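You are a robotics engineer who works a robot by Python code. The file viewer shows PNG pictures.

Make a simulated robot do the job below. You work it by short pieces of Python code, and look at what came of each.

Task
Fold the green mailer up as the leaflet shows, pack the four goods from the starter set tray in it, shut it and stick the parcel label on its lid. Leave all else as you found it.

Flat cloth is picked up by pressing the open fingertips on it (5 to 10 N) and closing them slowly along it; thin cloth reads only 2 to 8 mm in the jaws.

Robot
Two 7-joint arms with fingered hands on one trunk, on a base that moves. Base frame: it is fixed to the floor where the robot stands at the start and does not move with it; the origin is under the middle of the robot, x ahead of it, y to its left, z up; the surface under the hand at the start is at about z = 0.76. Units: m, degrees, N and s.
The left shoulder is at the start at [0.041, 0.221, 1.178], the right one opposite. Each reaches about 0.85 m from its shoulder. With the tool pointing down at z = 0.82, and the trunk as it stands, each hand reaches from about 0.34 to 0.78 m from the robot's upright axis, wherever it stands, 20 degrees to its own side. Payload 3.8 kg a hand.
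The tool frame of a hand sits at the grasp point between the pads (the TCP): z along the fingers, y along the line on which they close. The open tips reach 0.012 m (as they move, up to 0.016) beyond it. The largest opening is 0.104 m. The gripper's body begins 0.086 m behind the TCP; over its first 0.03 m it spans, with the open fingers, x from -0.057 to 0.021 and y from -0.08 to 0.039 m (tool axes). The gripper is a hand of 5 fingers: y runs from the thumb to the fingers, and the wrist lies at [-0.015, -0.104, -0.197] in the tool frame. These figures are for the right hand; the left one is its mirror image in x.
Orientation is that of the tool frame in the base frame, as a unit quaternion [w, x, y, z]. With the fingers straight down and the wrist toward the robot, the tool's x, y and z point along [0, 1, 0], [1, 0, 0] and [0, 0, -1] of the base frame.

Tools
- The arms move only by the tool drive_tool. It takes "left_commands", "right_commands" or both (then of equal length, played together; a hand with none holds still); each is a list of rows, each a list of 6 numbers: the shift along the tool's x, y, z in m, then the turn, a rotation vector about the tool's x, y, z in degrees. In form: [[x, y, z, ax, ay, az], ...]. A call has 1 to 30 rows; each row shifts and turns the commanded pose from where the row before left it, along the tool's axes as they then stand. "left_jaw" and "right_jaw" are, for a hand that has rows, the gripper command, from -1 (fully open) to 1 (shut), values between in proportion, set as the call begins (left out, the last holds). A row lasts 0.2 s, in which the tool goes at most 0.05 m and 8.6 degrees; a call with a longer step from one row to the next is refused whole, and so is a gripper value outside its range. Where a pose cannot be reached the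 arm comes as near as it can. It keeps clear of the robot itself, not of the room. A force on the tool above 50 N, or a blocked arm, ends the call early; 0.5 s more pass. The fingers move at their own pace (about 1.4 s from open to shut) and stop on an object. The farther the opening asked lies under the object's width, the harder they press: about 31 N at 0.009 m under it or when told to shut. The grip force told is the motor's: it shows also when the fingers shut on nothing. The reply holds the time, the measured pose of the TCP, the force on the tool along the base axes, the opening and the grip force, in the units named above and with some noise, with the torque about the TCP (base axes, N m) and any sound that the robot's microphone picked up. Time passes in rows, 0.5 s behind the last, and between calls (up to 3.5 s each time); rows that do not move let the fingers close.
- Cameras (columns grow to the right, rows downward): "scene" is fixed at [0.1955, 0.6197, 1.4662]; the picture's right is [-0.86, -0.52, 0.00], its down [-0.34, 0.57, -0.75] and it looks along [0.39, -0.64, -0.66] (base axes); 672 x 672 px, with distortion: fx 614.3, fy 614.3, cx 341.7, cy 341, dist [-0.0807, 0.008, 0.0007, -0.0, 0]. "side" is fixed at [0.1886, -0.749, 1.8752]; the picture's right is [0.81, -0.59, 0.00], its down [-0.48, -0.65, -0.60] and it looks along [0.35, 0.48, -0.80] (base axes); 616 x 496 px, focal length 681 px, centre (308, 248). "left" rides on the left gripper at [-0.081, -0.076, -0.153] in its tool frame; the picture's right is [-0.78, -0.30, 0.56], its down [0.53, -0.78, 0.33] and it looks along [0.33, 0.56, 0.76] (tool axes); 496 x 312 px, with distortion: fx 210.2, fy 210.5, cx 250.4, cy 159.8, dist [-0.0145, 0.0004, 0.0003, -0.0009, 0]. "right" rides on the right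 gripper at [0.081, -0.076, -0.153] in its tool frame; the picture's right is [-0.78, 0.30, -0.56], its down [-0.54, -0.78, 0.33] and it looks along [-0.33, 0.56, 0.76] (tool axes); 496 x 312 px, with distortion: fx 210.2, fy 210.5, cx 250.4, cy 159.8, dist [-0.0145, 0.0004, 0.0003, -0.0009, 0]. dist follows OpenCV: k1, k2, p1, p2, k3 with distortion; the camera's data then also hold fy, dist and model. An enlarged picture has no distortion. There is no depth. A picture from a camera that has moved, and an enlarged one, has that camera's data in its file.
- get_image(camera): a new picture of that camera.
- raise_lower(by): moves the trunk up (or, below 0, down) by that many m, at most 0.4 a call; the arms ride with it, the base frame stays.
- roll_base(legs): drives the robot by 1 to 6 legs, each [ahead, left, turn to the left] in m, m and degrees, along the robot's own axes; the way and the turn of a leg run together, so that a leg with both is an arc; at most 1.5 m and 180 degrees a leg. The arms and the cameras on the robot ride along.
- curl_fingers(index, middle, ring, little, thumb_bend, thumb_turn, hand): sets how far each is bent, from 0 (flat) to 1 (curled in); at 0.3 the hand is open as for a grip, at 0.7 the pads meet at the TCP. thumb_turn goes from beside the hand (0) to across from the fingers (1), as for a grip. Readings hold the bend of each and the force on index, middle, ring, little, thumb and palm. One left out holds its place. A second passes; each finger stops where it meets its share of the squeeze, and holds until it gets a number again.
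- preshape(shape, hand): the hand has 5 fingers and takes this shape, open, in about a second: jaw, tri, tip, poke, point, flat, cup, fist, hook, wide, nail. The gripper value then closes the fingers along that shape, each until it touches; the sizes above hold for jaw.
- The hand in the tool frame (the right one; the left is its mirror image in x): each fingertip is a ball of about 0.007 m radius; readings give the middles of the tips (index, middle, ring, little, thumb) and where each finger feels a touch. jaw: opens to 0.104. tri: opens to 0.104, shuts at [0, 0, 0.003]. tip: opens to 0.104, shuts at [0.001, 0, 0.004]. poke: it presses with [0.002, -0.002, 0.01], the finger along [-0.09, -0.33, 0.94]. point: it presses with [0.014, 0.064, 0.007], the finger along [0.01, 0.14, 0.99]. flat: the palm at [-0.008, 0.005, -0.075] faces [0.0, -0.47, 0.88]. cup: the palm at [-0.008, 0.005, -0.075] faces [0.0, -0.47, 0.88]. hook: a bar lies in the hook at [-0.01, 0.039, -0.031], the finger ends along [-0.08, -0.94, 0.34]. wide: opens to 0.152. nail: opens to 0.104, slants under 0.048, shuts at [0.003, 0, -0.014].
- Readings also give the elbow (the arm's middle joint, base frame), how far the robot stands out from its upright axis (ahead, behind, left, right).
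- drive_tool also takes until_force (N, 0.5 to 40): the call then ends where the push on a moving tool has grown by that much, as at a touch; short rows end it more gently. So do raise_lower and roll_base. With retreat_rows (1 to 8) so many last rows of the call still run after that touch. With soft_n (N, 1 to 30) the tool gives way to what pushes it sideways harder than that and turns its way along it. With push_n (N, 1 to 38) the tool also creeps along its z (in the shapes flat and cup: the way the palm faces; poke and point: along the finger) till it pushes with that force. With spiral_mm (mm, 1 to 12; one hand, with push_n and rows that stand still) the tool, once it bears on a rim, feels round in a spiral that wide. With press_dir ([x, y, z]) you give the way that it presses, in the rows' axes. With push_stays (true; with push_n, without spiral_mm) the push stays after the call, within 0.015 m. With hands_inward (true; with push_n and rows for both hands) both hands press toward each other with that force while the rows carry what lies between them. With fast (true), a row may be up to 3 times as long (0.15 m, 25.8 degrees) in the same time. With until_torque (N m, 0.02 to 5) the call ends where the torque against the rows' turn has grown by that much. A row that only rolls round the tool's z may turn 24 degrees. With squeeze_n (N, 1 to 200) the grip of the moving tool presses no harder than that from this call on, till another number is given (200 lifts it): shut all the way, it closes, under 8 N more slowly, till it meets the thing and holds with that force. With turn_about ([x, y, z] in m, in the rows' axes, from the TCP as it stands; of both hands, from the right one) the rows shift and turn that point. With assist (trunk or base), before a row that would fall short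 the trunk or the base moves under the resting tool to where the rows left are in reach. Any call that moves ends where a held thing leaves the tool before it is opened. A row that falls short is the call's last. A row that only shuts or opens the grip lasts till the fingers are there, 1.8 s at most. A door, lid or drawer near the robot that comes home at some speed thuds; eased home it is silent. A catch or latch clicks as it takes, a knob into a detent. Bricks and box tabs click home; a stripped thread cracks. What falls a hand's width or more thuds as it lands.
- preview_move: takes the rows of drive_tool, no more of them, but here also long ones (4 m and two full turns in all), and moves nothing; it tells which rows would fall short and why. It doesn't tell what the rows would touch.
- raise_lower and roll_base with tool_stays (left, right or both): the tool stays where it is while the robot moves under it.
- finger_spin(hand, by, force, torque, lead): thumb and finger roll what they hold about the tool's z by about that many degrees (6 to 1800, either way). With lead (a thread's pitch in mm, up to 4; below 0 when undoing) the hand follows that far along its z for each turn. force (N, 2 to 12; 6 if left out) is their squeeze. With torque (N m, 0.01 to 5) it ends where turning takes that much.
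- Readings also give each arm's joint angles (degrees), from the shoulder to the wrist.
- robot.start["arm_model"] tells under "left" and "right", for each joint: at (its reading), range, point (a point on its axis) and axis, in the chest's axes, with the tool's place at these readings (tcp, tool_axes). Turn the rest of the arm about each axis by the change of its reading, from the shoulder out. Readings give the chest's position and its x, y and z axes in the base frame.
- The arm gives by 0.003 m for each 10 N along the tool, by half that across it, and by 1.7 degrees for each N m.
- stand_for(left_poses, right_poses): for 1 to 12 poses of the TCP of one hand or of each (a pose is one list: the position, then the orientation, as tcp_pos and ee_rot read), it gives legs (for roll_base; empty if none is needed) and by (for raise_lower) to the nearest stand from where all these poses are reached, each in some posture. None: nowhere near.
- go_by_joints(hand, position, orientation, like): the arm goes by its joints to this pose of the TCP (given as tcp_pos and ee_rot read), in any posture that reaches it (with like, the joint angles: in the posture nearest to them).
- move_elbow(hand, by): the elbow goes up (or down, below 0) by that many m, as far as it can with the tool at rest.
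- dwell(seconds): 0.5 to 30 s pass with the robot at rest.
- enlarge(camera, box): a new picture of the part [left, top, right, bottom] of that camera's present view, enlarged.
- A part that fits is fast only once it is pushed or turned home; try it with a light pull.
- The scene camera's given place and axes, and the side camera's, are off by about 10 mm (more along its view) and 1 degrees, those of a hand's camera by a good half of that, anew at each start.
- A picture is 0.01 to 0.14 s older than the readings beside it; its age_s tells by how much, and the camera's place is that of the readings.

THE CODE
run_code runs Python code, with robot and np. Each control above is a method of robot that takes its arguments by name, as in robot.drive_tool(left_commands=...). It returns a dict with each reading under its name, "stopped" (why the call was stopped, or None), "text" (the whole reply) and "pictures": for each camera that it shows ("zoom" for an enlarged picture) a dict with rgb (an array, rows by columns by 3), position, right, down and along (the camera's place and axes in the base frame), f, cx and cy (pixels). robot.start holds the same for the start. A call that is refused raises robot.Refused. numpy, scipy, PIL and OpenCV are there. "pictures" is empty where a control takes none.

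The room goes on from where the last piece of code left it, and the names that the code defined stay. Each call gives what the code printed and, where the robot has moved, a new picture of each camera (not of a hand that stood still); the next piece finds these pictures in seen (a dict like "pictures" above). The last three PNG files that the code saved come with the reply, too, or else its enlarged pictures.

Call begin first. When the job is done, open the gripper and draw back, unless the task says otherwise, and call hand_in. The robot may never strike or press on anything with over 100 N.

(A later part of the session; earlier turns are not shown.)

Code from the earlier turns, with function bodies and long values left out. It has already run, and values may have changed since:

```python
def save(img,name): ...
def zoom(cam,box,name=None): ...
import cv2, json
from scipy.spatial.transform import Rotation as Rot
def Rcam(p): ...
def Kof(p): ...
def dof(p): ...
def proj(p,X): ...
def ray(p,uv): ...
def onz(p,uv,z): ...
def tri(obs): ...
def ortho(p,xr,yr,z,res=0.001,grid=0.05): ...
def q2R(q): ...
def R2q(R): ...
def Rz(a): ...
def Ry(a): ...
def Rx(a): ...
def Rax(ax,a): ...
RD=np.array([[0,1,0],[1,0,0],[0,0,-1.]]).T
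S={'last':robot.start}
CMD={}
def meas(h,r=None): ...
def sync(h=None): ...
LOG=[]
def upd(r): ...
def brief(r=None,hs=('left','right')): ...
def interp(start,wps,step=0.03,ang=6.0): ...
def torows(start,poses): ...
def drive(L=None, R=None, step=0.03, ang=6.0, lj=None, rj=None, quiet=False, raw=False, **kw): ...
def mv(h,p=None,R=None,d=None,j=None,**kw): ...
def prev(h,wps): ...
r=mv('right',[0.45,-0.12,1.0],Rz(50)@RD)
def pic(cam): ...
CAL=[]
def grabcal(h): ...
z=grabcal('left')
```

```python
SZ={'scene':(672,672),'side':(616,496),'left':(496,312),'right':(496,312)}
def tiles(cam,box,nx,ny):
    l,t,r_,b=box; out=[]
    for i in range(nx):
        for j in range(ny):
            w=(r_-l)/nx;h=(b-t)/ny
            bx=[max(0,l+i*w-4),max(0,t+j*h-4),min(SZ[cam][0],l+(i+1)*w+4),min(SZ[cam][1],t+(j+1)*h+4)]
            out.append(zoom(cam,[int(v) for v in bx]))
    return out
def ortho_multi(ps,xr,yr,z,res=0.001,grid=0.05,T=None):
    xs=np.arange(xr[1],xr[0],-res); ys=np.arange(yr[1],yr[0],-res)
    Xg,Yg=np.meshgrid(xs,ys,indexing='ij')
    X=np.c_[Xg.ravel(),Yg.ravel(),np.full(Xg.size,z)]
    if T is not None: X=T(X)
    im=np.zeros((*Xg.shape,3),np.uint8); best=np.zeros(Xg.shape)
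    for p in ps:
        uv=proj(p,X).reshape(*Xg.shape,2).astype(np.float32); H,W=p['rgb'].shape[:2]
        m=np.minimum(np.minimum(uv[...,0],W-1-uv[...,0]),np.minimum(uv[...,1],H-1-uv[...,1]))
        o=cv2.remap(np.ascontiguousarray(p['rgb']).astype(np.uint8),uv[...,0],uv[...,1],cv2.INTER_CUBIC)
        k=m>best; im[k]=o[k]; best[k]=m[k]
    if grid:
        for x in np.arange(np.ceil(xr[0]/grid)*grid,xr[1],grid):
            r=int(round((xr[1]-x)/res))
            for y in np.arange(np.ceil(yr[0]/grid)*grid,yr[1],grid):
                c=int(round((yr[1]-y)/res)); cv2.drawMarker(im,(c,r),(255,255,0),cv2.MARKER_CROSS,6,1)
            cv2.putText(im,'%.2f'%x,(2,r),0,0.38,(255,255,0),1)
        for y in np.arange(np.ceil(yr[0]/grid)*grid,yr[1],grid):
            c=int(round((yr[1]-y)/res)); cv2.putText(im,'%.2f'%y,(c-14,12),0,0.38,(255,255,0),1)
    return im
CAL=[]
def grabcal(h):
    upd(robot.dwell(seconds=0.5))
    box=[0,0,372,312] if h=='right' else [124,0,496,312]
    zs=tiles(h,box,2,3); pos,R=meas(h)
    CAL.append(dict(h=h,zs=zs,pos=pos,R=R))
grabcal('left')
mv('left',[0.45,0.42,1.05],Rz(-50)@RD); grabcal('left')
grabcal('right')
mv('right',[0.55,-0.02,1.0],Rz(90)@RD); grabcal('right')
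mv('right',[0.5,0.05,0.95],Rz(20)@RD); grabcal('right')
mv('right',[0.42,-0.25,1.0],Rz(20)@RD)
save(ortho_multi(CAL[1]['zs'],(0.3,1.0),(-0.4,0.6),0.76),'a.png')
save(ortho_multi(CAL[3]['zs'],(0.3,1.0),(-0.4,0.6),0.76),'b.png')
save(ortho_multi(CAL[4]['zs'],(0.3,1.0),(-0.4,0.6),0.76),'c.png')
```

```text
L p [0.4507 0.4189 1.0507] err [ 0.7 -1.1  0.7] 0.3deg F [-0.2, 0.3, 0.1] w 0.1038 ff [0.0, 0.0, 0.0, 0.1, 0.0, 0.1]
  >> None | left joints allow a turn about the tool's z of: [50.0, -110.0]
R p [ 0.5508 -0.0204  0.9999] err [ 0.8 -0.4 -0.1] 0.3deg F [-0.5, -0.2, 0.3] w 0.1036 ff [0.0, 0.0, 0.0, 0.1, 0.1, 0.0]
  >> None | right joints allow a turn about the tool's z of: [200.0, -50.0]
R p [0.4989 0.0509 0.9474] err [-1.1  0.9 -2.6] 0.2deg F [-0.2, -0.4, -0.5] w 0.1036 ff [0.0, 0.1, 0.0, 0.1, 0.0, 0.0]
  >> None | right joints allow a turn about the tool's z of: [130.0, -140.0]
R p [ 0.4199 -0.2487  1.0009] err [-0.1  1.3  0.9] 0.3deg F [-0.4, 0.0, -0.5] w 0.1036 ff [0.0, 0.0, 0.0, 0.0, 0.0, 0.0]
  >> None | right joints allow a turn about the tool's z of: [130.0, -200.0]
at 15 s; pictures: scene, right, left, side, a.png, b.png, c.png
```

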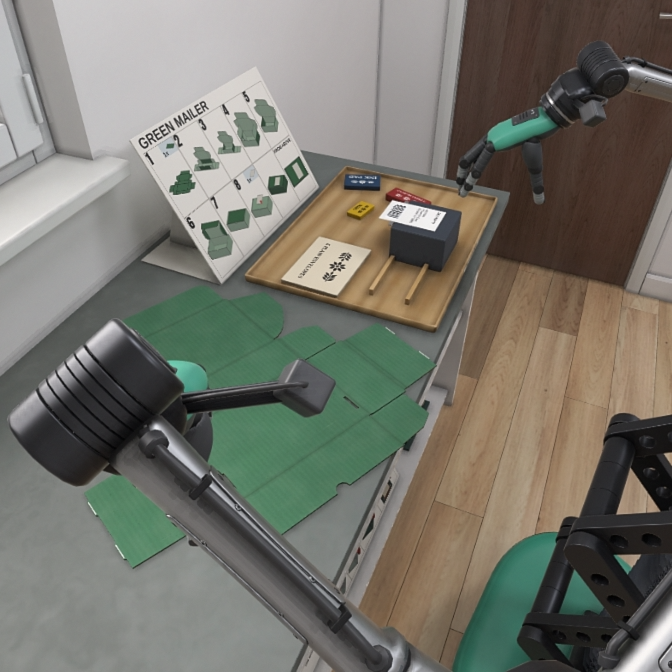

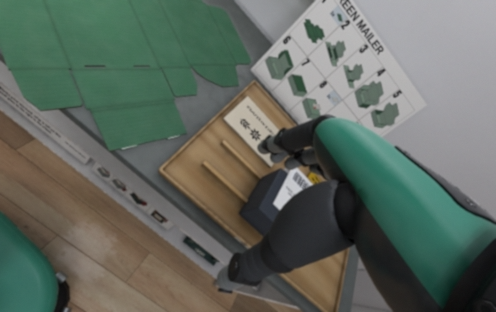

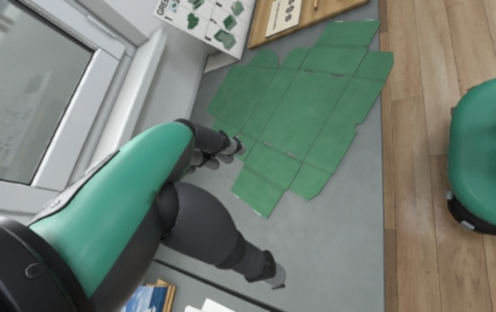

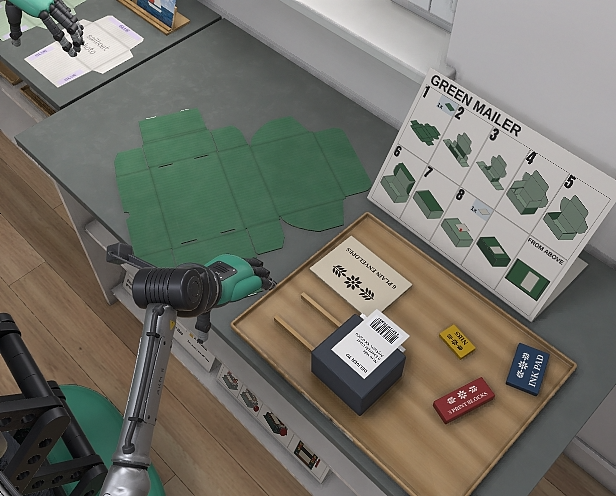

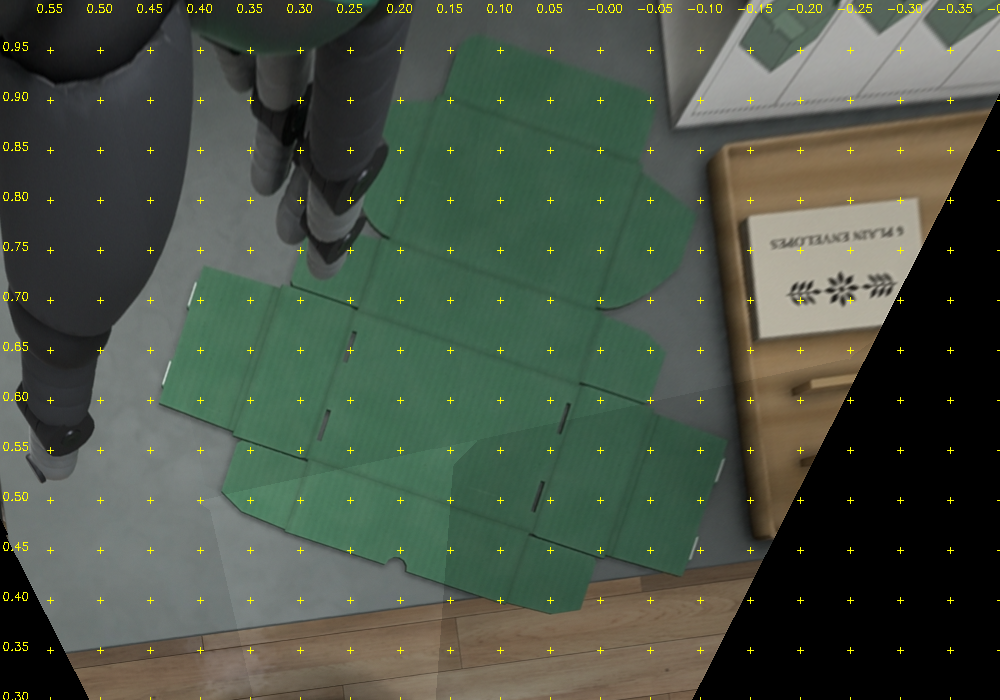

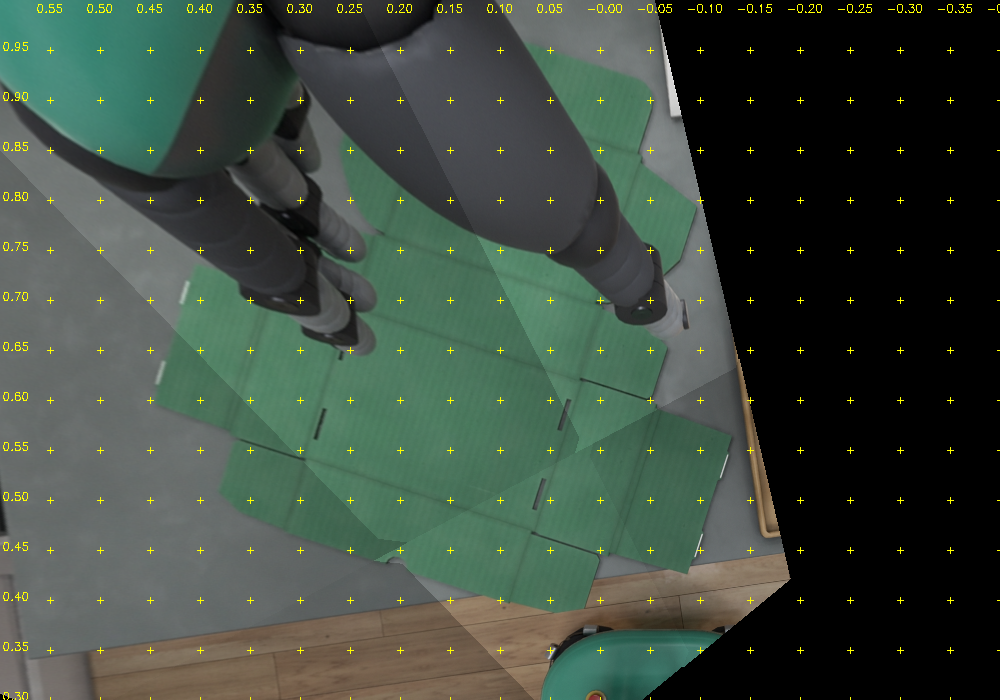

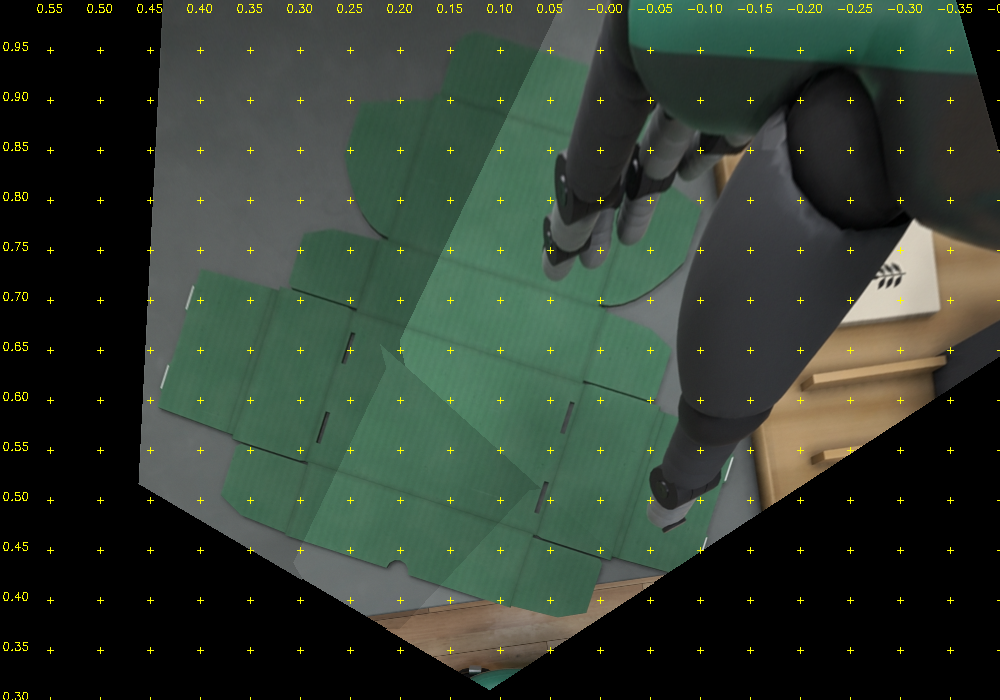

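```python
mv('left',[0.45,0.25,1.0],Rz(-80)@RD); grabcal('left')
mv('left',[0.40,0.16,1.0],Rz(-25)@RD); grabcal('left')
mv('left',[0.36,0.12,0.98],Rz(-30)@RD)
mv('right',[0.36,-0.35,1.05],Rz(0)@RD)
ZS=tiles('scene',[70,270,450,580],3,3)
ZD=tiles('side',[100,95,380,320],3,3)
save(ortho_multi(ZS,(0.35,1.0),(-0.2,0.5),0.76,0.0007),'a.png')
save(ortho_multi(ZD,(0.35,1.0),(-0.2,0.5),0.76,0.0007),'b.png')
```

```text
L p [0.4528 0.2488 1.0024] err [ 2.8 -1.2  2.4] 0.4deg F [-0.2, 0.4, -0.5] w 0.1038 ff [0.0, 0.1, 0.1, 0.0, 0.0, 0.0]
  >> None | left joints allow a turn about the tool's z of: [130.0, -200.0]
L p [0.4021 0.1583 1.0016] err [ 2.1 -1.7  1.6] 0.3deg F [-0.6, -0.2, 0.1] w 0.1038 ff [0.1, 0.0, 0.0, 0.1, 0.0, 0.0]
  >> None | left joints allow a turn about the tool's z of: [210.0, -120.0]
L p [0.3755 0.1314 0.9883] err [15.5 11.4  8.3] 1.6deg F [-0.4, -0.4, -0.4] w 0.1038 ff [0.0, 0.1, 0.1, 0.1, 0.0, 0.1]
  >> None | left hand out of reach, approached as far as the arm can: row 2 (row 2: joint 4 at its end (1 is at the shoulder); short by 0.018 m and 1.0 degrees) / left joints allow a turn about the tool's z of: [220.0, 0.0]
R p [ 0.3585 -0.3507  1.049 ] err [-1.5 -0.7 -1. ] 0.3deg F [-0.5, 0.8, 0.7] w 0.1036 ff [0.0, 0.0, 0.0, 0.0, 0.0, 0.1]
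  >> None | right joints allow a turn about the tool's z of: [20.0, -120.0]
at 22 s; pictures: scene, right, left, side, a.png, b.png
```

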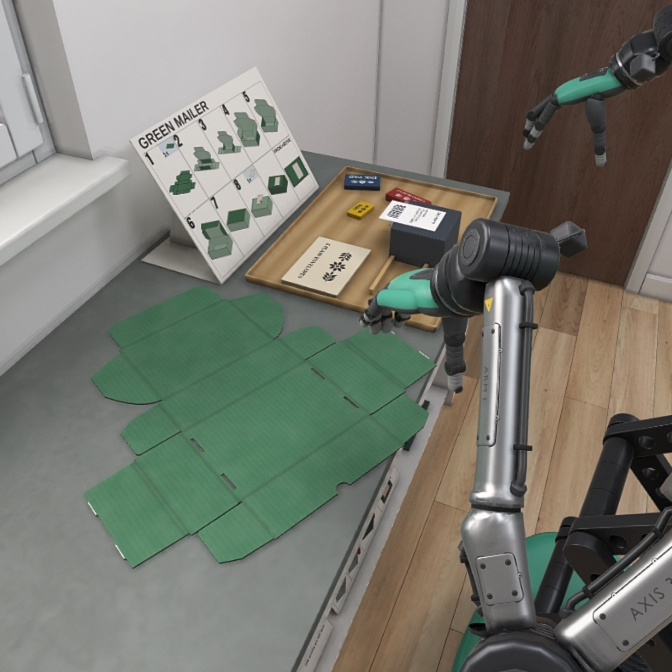

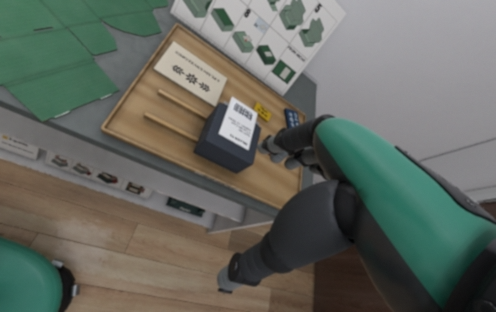

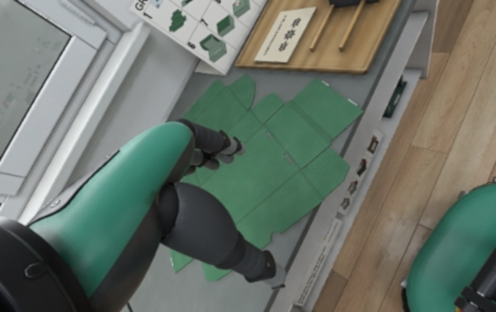

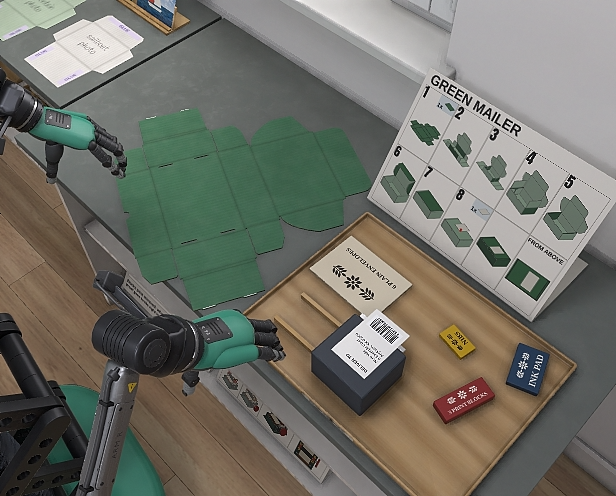

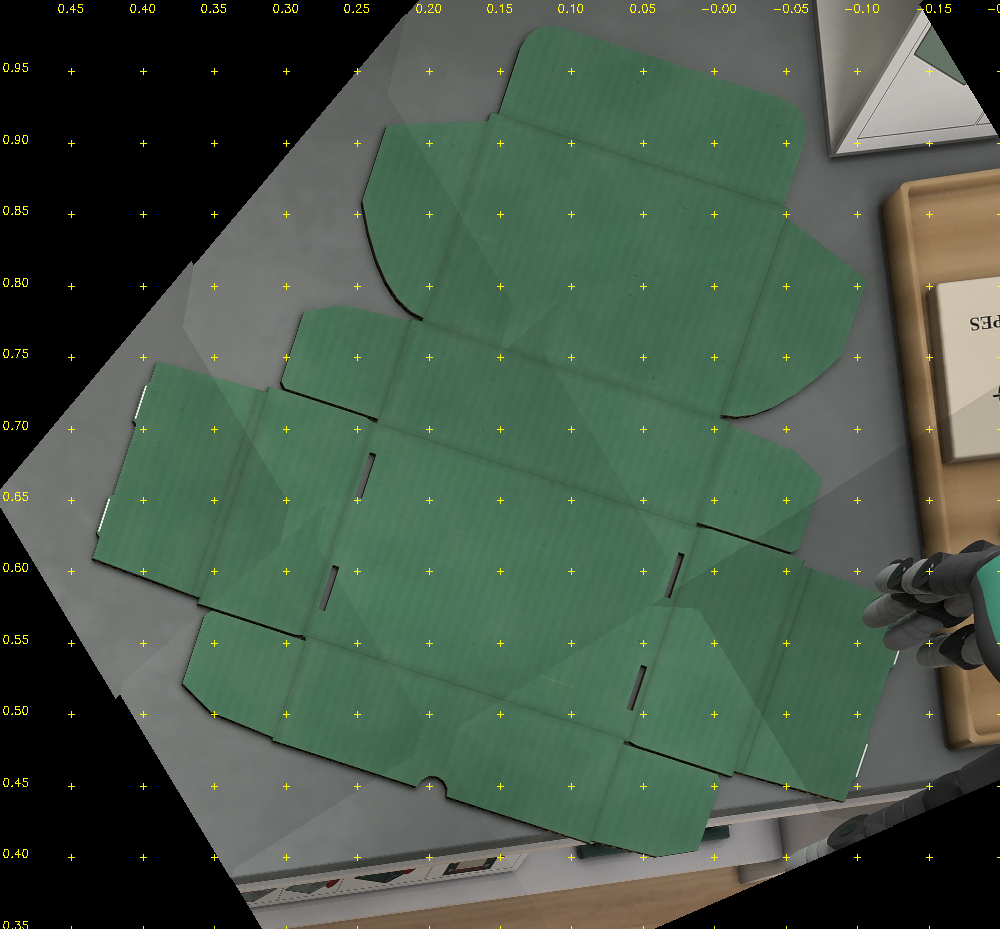

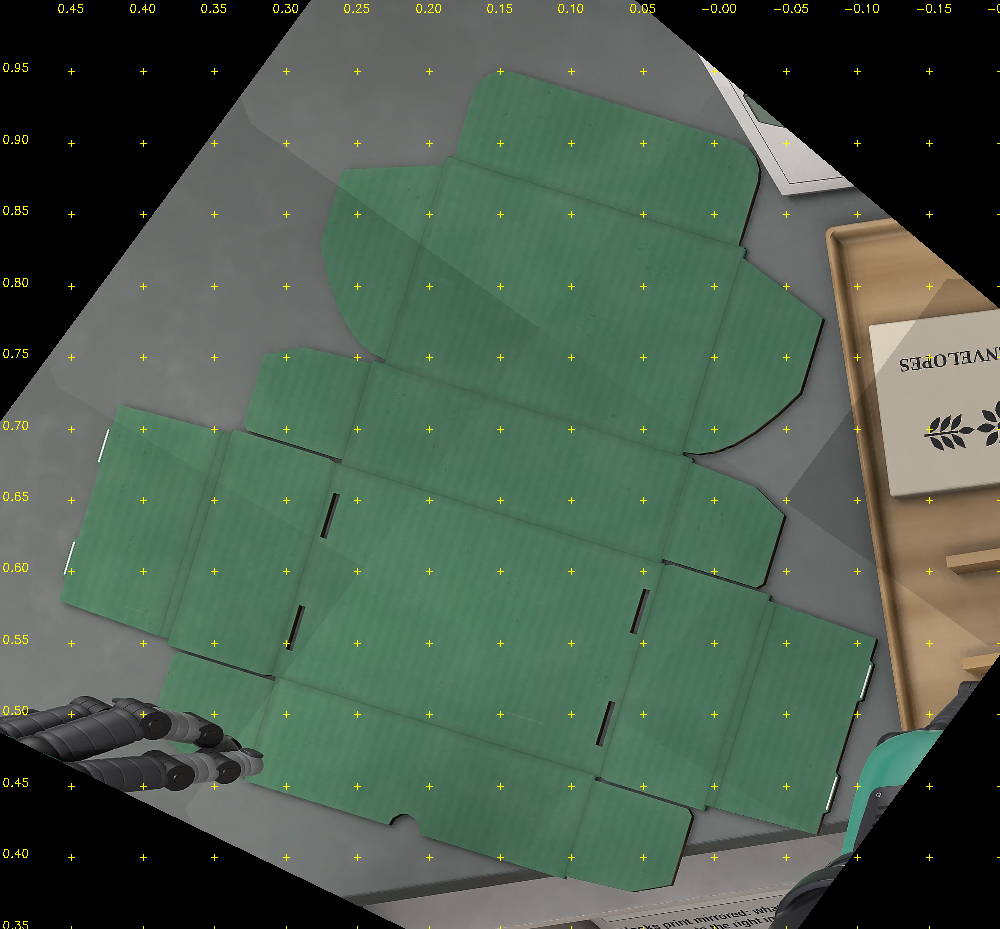

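```python
_drive0=drive
def drive(*a,**k):
    r=_drive0(*a,**k)
    for h in ('left','right'):
        if h+' hand out of reach' in r['text']: sync(h)
    return r
sync('left')
XR=(0.35,1.0);YR=(-0.2,0.5);RES=0.0007;Z0=0.76
def green(im):
    f=im.astype(np.float32); g=(f[...,1]-0.5*(f[...,0]+f[...,2]))/(f[...,1]+25)
    return cv2.GaussianBlur(np.clip((g-0.04)/0.16,0,1),(0,0),1.0)
ref=green(ortho_multi(ZD,XR,YR,Z0,RES,0))
FE=[(122,404),(61,601),(343,169),(824,319),(786,516),(877,638),(818,835),(403,814),(329,515),(296,627),(639,611),(606,723),(449,156),(746,248),(495,75),(686,455),(673,885),(384,361),(264,353),(232,430),(770,596),(712,808)]
views=[dict(h='side',zs=ZD),dict(h='scene',zs=ZS)]+CAL
OBS=[]
for vi,v in enumerate(views):
    g=green(ortho_multi(v['zs'],XR,YR,Z0,RES,0)); gp=np.pad(g,120); n=0
    off={'side':(0,0),'scene':(35,-42)}.get(v['h'],(25,-20))
    for fi,(c,r_) in enumerate(FE):
        T=ref[r_-26:r_+27,c-26:c+27]; s=22
        c0,r0=c+off[0]+120,r_+off[1]+120
        m=cv2.matchTemplate(gp[r0-26-s:r0+27+s,c0-26-s:c0+27+s],T,cv2.TM_CCOEFF_NORMED)
        _,mx,_,(a,b)=cv2.minMaxLoc(m)
        if mx<(0.75 if 8<=fi<=11 else 0.95) or a in(0,2*s) or b in (0,2*s): continue
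        da=0.5*(m[b,a-1]-m[b,a+1])/(m[b,a-1]-2*m[b,a]+m[b,a+1]); db=0.5*(m[b-1,a]-m[b+1,a])/(m[b-1,a]-2*m[b,a]+m[b+1,a])
        X=np.array([XR[1]-(r_+off[1]+b+db-s)*RES,YR[1]-(c+off[0]+a+da-s)*RES,Z0])
        p=v['zs'][0]; d=Rcam(p)@(X-p['position']); OBS.append((vi,fi,d/np.linalg.norm(d))); n+=1
    print(vi,v['h'],n)
from scipy.optimize import least_squares
CN=['side','scene','left','right']
def solve(OBS,zfix=None):
    nF=len(FE)
    P=np.array([[XR[1]-(r_-20)*RES,YR[1]-(c+25)*RES] for c,r_ in FE])
    x0=np.r_[np.zeros(24),Z0,P.ravel()]
    def res(x,full=False):
        out=[]
        for vi,fi,d in OBS:
            v=views[vi];k=CN.index(v['h']);p=v['zs'][0];Rc=Rcam(p)
            pos=p['position']+Rc.T@x[6*k:6*k+3]; dw=Rc.T@Rot.from_rotvec(x[6*k+3:6*k+6]).apply(d)
            t=(x[24]-pos[2])/dw[2]; out.append(((pos+t*dw)[:2]-x[25+2*fi:27+2*fi])/0.0006)
        out=np.array(out)
        if full: return out
        pr=np.r_[[x[6*k:6*k+3]/(0.01 if k<2 else 0.004) for k in range(4)]].ravel()
        pa=np.r_[[x[6*k+3:6*k+6]/np.radians(1 if k<2 else .5) for k in range(4)]].ravel()
        return np.r_[out.ravel(),pr,pa,0 if zfix is None else (x[24]-zfix)/0.0003]
    s=least_squares(res,x0,loss='soft_l1',x_scale=0.001); return s.x,res(s.x,True)*0.6
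x,e=solve(OBS)
print('z',x[24]); 
for k in range(4): print(CN[k],x[6*k:6*k+3]*1000,np.degrees(x[6*k+3:6*k+6]))
for vi in range(len(views)):
    ee=np.array([e[i] for i,o in enumerate(OBS) if o[0]==vi]); print(vi,ee.mean(0),np.median(np.linalg.norm(ee,axis=1)))
print([ {k:v for k,v in z.items() if k!='rgb'} for z in ZS[:2]])
```

```text
0 side 22
1 scene 21
2 left 19
3 left 19
4 right 19
5 right 15
6 right 19
7 left 10
8 left 15
z 0.7683554677647781
side [ 4.605  -0.9856  9.5455] [-0.1178  0.3599  0.6186]
scene [ 3.8823 -5.2393 -0.3035] [-0.5957  0.278  -0.4105]
left [-2.1058 -5.7226  1.4901] [-0.1205  0.2547 -0.4741]
right [ 2.0393 -0.8151  5.2746] [ 0.2776 -0.3221  0.3973]
0 [0.0171 0.019 ] 0.24518111685397628
1 [0.0236 0.056 ] 0.25703874659703857
2 [ 0.1083 -0.0652] 0.3441322901461135
3 [-0.2195 -0.2348] 0.5301983943308187
4 [-0.4365 -0.3327] 0.6256433912647262
5 [0.3327 0.1393] 0.39425593307147827
6 [0.3225 0.223 ] 0.5492774386408777
7 [ 0.5163 -0.3908] 0.9862767613886462
8 [-0.3466  0.8996] 1.2718920998777554
[{'position': array([0.1955, 0.6197, 1.4662]), 'right': array([-0.8568, -0.5156,  0.    ]), 'down': array([-0.3424,  0.5691, -0.7476]), 'along': array([ 0.3854, -0.6405, -0.6642]), 'f': 2982.9, 'cx': 1363.1, 'cy': 432.9, 'age_s': 0.036}, {'position': array([0.1955, 0.6197, 1.4662]), 'right': array([-0.8568, -0.5156,  0.    ]), 'down': array([-0.3424,  0.5691, -0.7476]), 'along': array([ 0.3854, -0.6405, -0.6642]), 'f': 2968.2, 'cx': 1359.7, 'cy': -74.4, 'age_s': 0.036}]
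at 22 s; pictures: none, as the robot has not moved
```

```python
def shape(h,s):
    r=upd(robot.preshape(shape=s,hand=h)); print(h,s,'bend',r[h+'_bend'],'tips',r[h+'_fingertips']); return r
def tips(h,r=None):
    r=r or S['last']; p,R=meas(h,r); return np.array(r[h+'_fingertips'])@R.T+p
shape('left','poke')
mv('left',[0.57,0.15,0.82],RD)
r=mv('left',[0.57,0.15,0.76],step=0.003,until_force=3)
print(tips('left')); print(r['text'])
```

```text
left poke bend [0.66, 0.9, 0.93, 0.93, 1.0, 0.96] tips [[-0.0018, 0.0065, 0.0047], [0.0092, -0.0027, -0.0431], [0.0246, -0.007, -0.0524], [0.0394, -0.0096, -0.0576], [-0.0099, 0.0002, -0.0387]]
L p [0.5677 0.1492 0.8188] err [-2.3 -0.8 -1.2] 0.3deg F [-0.7, 0.7, -1.3] w 0.0 ff [0.1, 0.0, 0.1, 0.0, 0.1, 0.0]
  >> None | left joints allow a turn about the tool's z of: [120.0, -120.0]
L p [0.5692 0.1499 0.773 ] err [0. 0. 0.] 0.0deg F [-0.3, 0.2, 1.2] w 0.0 ff [1.6, 0.2, 0.0, 0.0, 0.0, 0.0]
  >> stopped in row 17 (left hand): the force on the tool changed by as much as was asked; the commanded pose now lies on the row's line, as far along as the tool got | left joints allow a turn about the tool's z of: [110.0, -110.0] / stopped in row 17 (left hand): the force on the tool changed by as much as was asked; the commanded pose now lies on the row's line, as far along as the tool got
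[[0.5692 0.1469 0.7704]
 [0.5653 0.1591 0.8197]
 [0.5625 0.1753 0.8284]
 [0.5616 0.1879 0.8349]
 [0.566  0.1446 0.8139]]
clock: 30.0
left_tcp_pos: [0.5692, 0.1499, 0.773]
left_ee_rot: [0.0, 0.709, 0.705, -0.001]
left_force: [-0.3, 0.2, 1.2]
left_wrist_torque: [0.0, 0.02, 0.01]
left_width: 0.0
left_gripper_force: 0.1
left_shape: poke
left_bend: [0.71, 0.93, 0.95, 0.96, 1.0, 1.0]
left_finger forces: [1.6, 0.2, 0.0, 0.0, 0.0, 0.0]
left_fingertips: [[-0.003, 0.0, 0.0026], [0.0091, -0.004, -0.0467], [0.0253, -0.0069, -0.0554], [0.0379, -0.0079, -0.0619], [-0.0054, -0.0032, -0.0409]]
left_touch: [[-0.0058, 0.0032, 0.0105], -, -, -, -]
left_joint angles: [33.1, 26.3, -37.0, 92.0, 15.5, -68.0, 36.4]
left_elbow: [0.1839, 0.3338, 0.9449]
right_tcp_pos: [0.3585, -0.3493, 1.0494]
right_ee_rot: [0.001, 0.706, 0.709, -0.001]
right_force: [-0.2, 0.4, 1.1]
right_wrist_torque: [0.02, -0.02, 0.01]
right_width: 0.1036
right_gripper_force: 0.0
right_shape: jaw
right_bend: [0.3, 0.3, 0.3, 0.3, 0.3, 0.97]
right_finger forces: [0.0, 0.0, 0.0, 0.1, 0.0, 0.0]
right_fingertips: [[0.0062, 0.059, 0.0028], [-0.0114, 0.0595, 0.0044], [-0.0278, 0.059, -0.0003], [-0.0432, 0.0571, -0.0181], [-0.0007, -0.0594, 0.0021]]
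right_joint angles: [-8.0, 57.5, 43.4, 140.7, 68.1, -97.5, 24.7]
right_elbow: [0.0317, -0.477, 1.0364]
left joints allow a turn about the tool's z of: [110.0, -110.0]
trunk travel left (down, up): [-0.253, 0.204]
robot x, y, heading: [0.0007, 0.0043, -0.1]
stands out: [0.612, 0.316, 0.413, 0.554]
chest position: [0.0015, -0.0007, 1.1801]
chest axes: [[0.9939, 0.0, -0.1102], [0.0, 1.0, 0.0], [0.1102, 0.0, 0.9939]]
stopped in row 17 (left hand): the force on the tool changed by as much as was asked; the commanded pose now lies on the row's line, as far along as the tool got
at 30 s; pictures: scene, left, side
```

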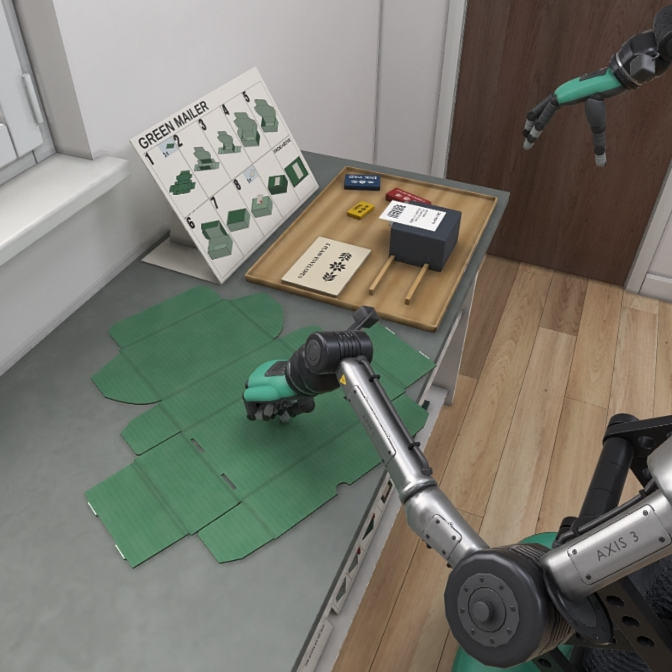

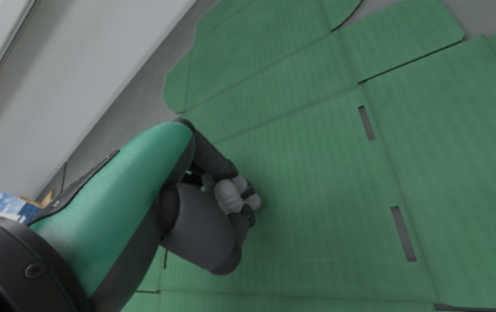

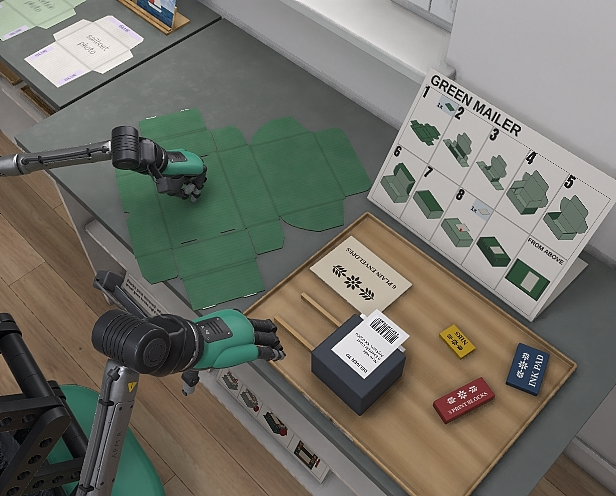

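```python
x,e=solve(OBS,0.763)
for k in range(4): print(CN[k],x[6*k:6*k+3]*1000,np.degrees(x[6*k+3:6*k+6]))
for vi in range(len(views)):
    ee=np.array([e[i] for i,o in enumerate(OBS) if o[0]==vi]); print(vi,ee.mean(0),np.median(np.linalg.norm(ee,axis=1)))
CC={CN[k]:x[6*k:6*k+6].copy() for k in range(4)}
def fix(p,cam):
    if p.get('fixed'): return p
    q=dict(p); Rc=Rcam(p); c=CC[cam]
    q['position']=p['position']+Rc.T@c[:3]
    Rn=(Rc.T@Rot.from_rotvec(c[3:]).as_matrix()).T
    q['right'],q['down'],q['along']=Rn; q['fixed']=True; return q
_zoom0=zoom
def zoom(cam,box,name=None): return fix(_zoom0(cam,[int(v) for v in box],name),cam)
def pic(cam): return fix(robot.get_image(camera=cam)['pictures'][cam],cam)
FP=x[25:].reshape(-1,2)
sl=FP[8:12]; print(sl)
c=sl.mean(0); du=(sl[0]+sl[1]-sl[2]-sl[3])/2; print(c,np.linalg.norm(du),np.degrees(np.arctan2(du[1],du[0]))-90)
B={'c':np.r_[c,0.760],'a':np.degrees(np.arctan2(du[1],du[0]))-90}
def W(v,B_=None):
    b=B_ or B; return np.asarray(v,float)@Rz(b['a']).T+b['c']
def Bc(X,B_=None):
    b=B_ or B; return (np.asarray(X,float)-b['c'])@Rz(b['a'])
ZDf=[fix(p,'side') for p in ZD]; ZSf=[fix(p,'scene') for p in ZS]
save(ortho_multi(ZDf,(-0.17,0.39),(-0.3,0.3),0.003,0.0005,0.02,T=W),'a.png')
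save(ortho_multi(ZSf,(-0.17,0.39),(-0.3,0.3),0.003,0.0005,0.02,T=W),'b.png')
```

```text
side [ 4.8533  2.0264 13.4691] [-0.1239  0.3531  0.6139]
scene [ 3.9105 -1.3514  3.0412] [-0.5983  0.2756 -0.4159]
left [ 0.827  -4.012   5.4504] [-0.1269  0.2541 -0.4772]
right [-0.8271  0.9577  9.2497] [ 0.2794 -0.3284  0.3927]
0 [0.0183 0.0196] 0.24010885548602562
1 [0.0232 0.0561] 0.24990584970315516
2 [ 0.1016 -0.0628] 0.33957575328722717
3 [-0.2279 -0.2512] 0.5277997400579967
4 [-0.4414 -0.3301] 0.6269427694203353
5 [0.3262 0.1435] 0.3970690090628579
6 [0.3279 0.2132] 0.5583407244640374
7 [ 0.5406 -0.3605] 0.9803978313061463
8 [-0.3258  0.9105] 1.2497150779419675
[[0.6495 0.2498]
 [0.573  0.2737]
 [0.5809 0.0375]
 [0.5042 0.0614]]
[0.5769 0.1556] 0.22312158120352749 -17.934643314306783
at 30 s; pictures: a.png, b.png
```

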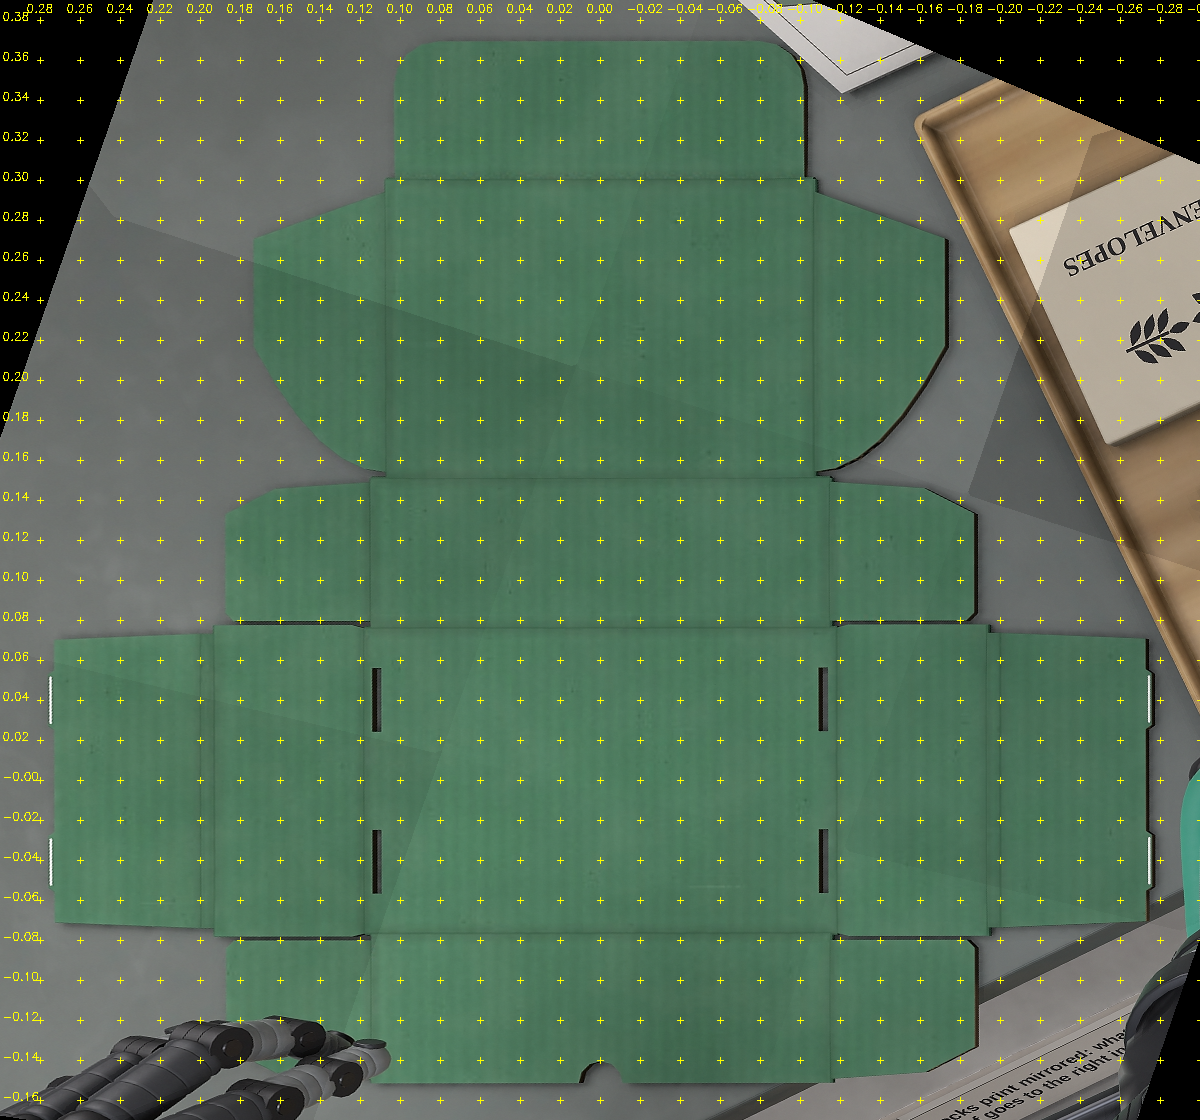

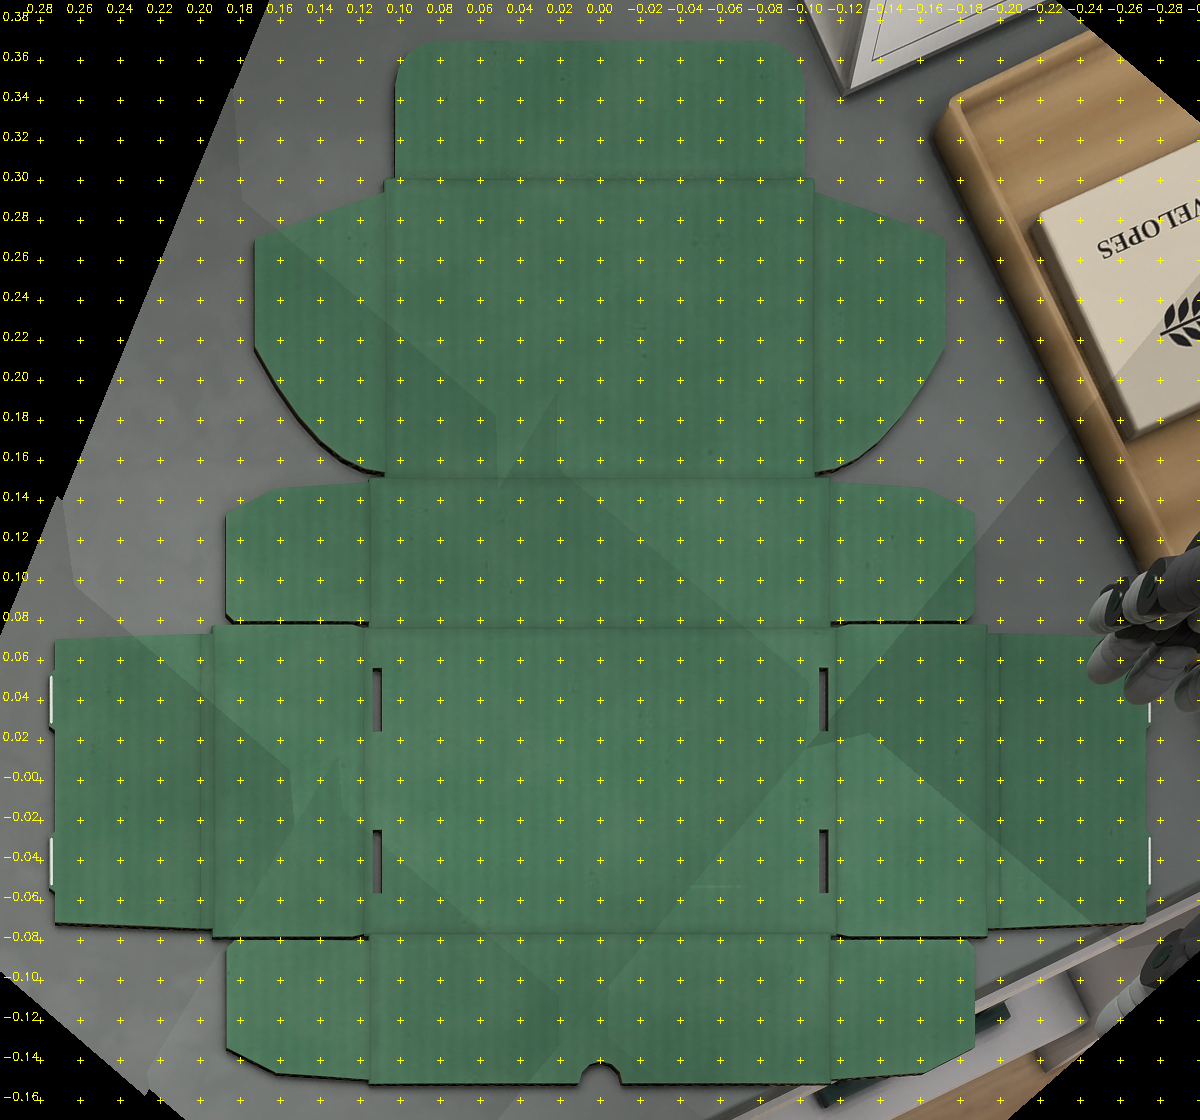

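```python
def frame(x=None,y=None,z=None):
    n=lambda v: np.asarray(v,float)/np.linalg.norm(v)
    if x is None: z=n(z); y=n(np.asarray(y,float)-z*np.dot(y,z)); x=np.cross(y,z)
    elif z is None: x=n(x); y=n(np.asarray(y,float)-x*np.dot(y,x)); z=np.cross(x,y)
    else: z=n(z); x=n(np.asarray(x,float)-z*np.dot(x,z)); y=np.cross(z,x)
    return np.c_[x,y,z]
def zoomat(cam,X,half,name=None):
    # half: half-size in m
    p=fix(robot.start['pictures'][cam],cam) if cam in('scene','side') else pic(cam)
    uv=proj(p,X)[0]; d=np.dot(np.asarray(X)-p['position'],p['along']); s=max(half*p['f']/d,8)
    Wd,Hd=SZ[cam]; sx=s*Wd/Hd if cam in('left','right','side') else s
    l=np.clip(uv[0]-sx,0,max(0,Wd-2*sx)); t=np.clip(uv[1]-s,0,max(0,Hd-2*s))
    return zoom(cam,[l,t,min(Wd,l+2*sx),min(Hd,t+2*s)],name)
def toolview(h,p,res=0.0004):
    pos,R=meas(h)
    T=lambda X: pos+np.c_[X[:,2],-X[:,1],-X[:,0]]@R.T
    return ortho_multi([p],(-0.04,0.22),(-0.13,0.15),0.0,res,0.02,T=T)
mv('left',d=[0,0,0.08],quiet=True)
mv('left',[0.42,0.33,0.84],RD)
Rv=frame(x=[-0.365,0.744,0.559],y=[0.898,0.44,0])
mv('right',[0.52,-0.02,0.98],Rv)
ims=[]
for s,j in (('jaw',None),('nail',0.2),('poke',None),('point',None),('flat',None),('tip',0.9)):
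    shape('right',s)
    if j is not None: mv('right',j=j,quiet=True); upd(robot.dwell(seconds=1)); print(S['last']['right_width'],S['last']['right_bend'],S['last']['right_fingertips'])
    pos,R=meas('right'); p=zoomat('scene',pos+R@[0,0,-0.08],0.16); ims.append(toolview('right',p))
save(np.hstack(ims[:2]),'a.png');save(np.hstack(ims[2:4]),'b.png');save(np.hstack(ims[4:]),'c.png')
```

```text
L p [0.4169 0.3275 0.8432] err [-3.1 -2.5  3.2] 0.3deg F [-0.2, 0.4, 0.9] w 0.0 ff [0.0, 0.0, 0.1, 0.0, 0.1, 0.1]
  >> None | left joints allow a turn about the tool's z of: [210.0, -70.0]
R p [ 0.5169 -0.0185  0.9802] err [-3.1  1.5  0.2] 0.6deg F [0.5, -0.2, 1.3] w 0.1036 ff [0.0, 0.0, 0.0, 0.0, 0.0, 0.1]
  >> None | right joints allow a turn about the tool's z of: [150.0, -110.0]
right jaw bend [0.3, 0.3, 0.3, 0.3, 0.3, 0.97] tips [[0.0062, 0.059, 0.0028], [-0.0114, 0.0595, 0.0044], [-0.0278, 0.059, -0.0003], [-0.0432, 0.0571, -0.0181], [-0.0007, -0.0594, 0.0021]]
right nail bend [0.3, 0.9, 0.92, 0.92, 0.3, 0.97] tips [[-0.0004, 0.0577, 0.0032], [-0.0092, -0.0042, -0.0431], [-0.0247, -0.0068, -0.0509], [-0.0363, -0.0085, -0.056], [-0.0007, -0.0594, 0.0021]]
0.0426 [0.63, 0.93, 0.95, 0.96, 0.41, 1.0] [[0.0009, 0.0279, -0.0142], [-0.0092, -0.0044, -0.047], [-0.0243, -0.0062, -0.0551], [-0.0359, -0.0081, -0.0606], [0.0006, -0.0284, -0.0148]]
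right poke bend [0.68, 0.92, 0.93, 0.93, 1.0, 0.92] tips [[0.0023, 0.0044, 0.004], [-0.0094, -0.0032, -0.0457], [-0.0252, -0.0065, -0.0515], [-0.0368, -0.0086, -0.0573], [0.0118, -0.0001, -0.0365]]
right point bend [0.26, 0.98, 0.97, 0.96, 1.0, 0.57] tips [[0.0139, 0.0633, 0.0016], [-0.0095, -0.0068, -0.0549], [-0.0252, -0.0101, -0.0586], [-0.0378, -0.0101, -0.0618], [0.0183, 0.034, -0.0275]]
right flat bend [0.04, 0.03, 0.08, 0.17, 0.33, 0.05] tips [[0.0123, 0.0903, -0.0181], [-0.0113, 0.102, -0.0151], [-0.032, 0.0895, -0.0156], [-0.0559, 0.0657, -0.0274], [0.0421, 0.0575, -0.0486]]
right tip bend [0.31, 0.9, 0.92, 0.93, 0.32, 0.91] tips [[0.0, 0.0587, 0.0009], [-0.0087, -0.0042, -0.0423], [-0.0251, -0.0062, -0.0513], [-0.0378, -0.0081, -0.0564], [0.0087, -0.0498, 0.0043]]
0.0032 [0.66, 0.93, 0.95, 0.96, 0.68, 1.0] [[0.0006, 0.0096, 0.0054], [-0.0095, -0.0045, -0.0471], [-0.0253, -0.0067, -0.0549], [-0.0352, -0.0084, -0.0622], [0.0001, -0.0107, 0.0026]]
at 49 s; pictures: scene, right, left, side, a.png, b.png, c.png
```

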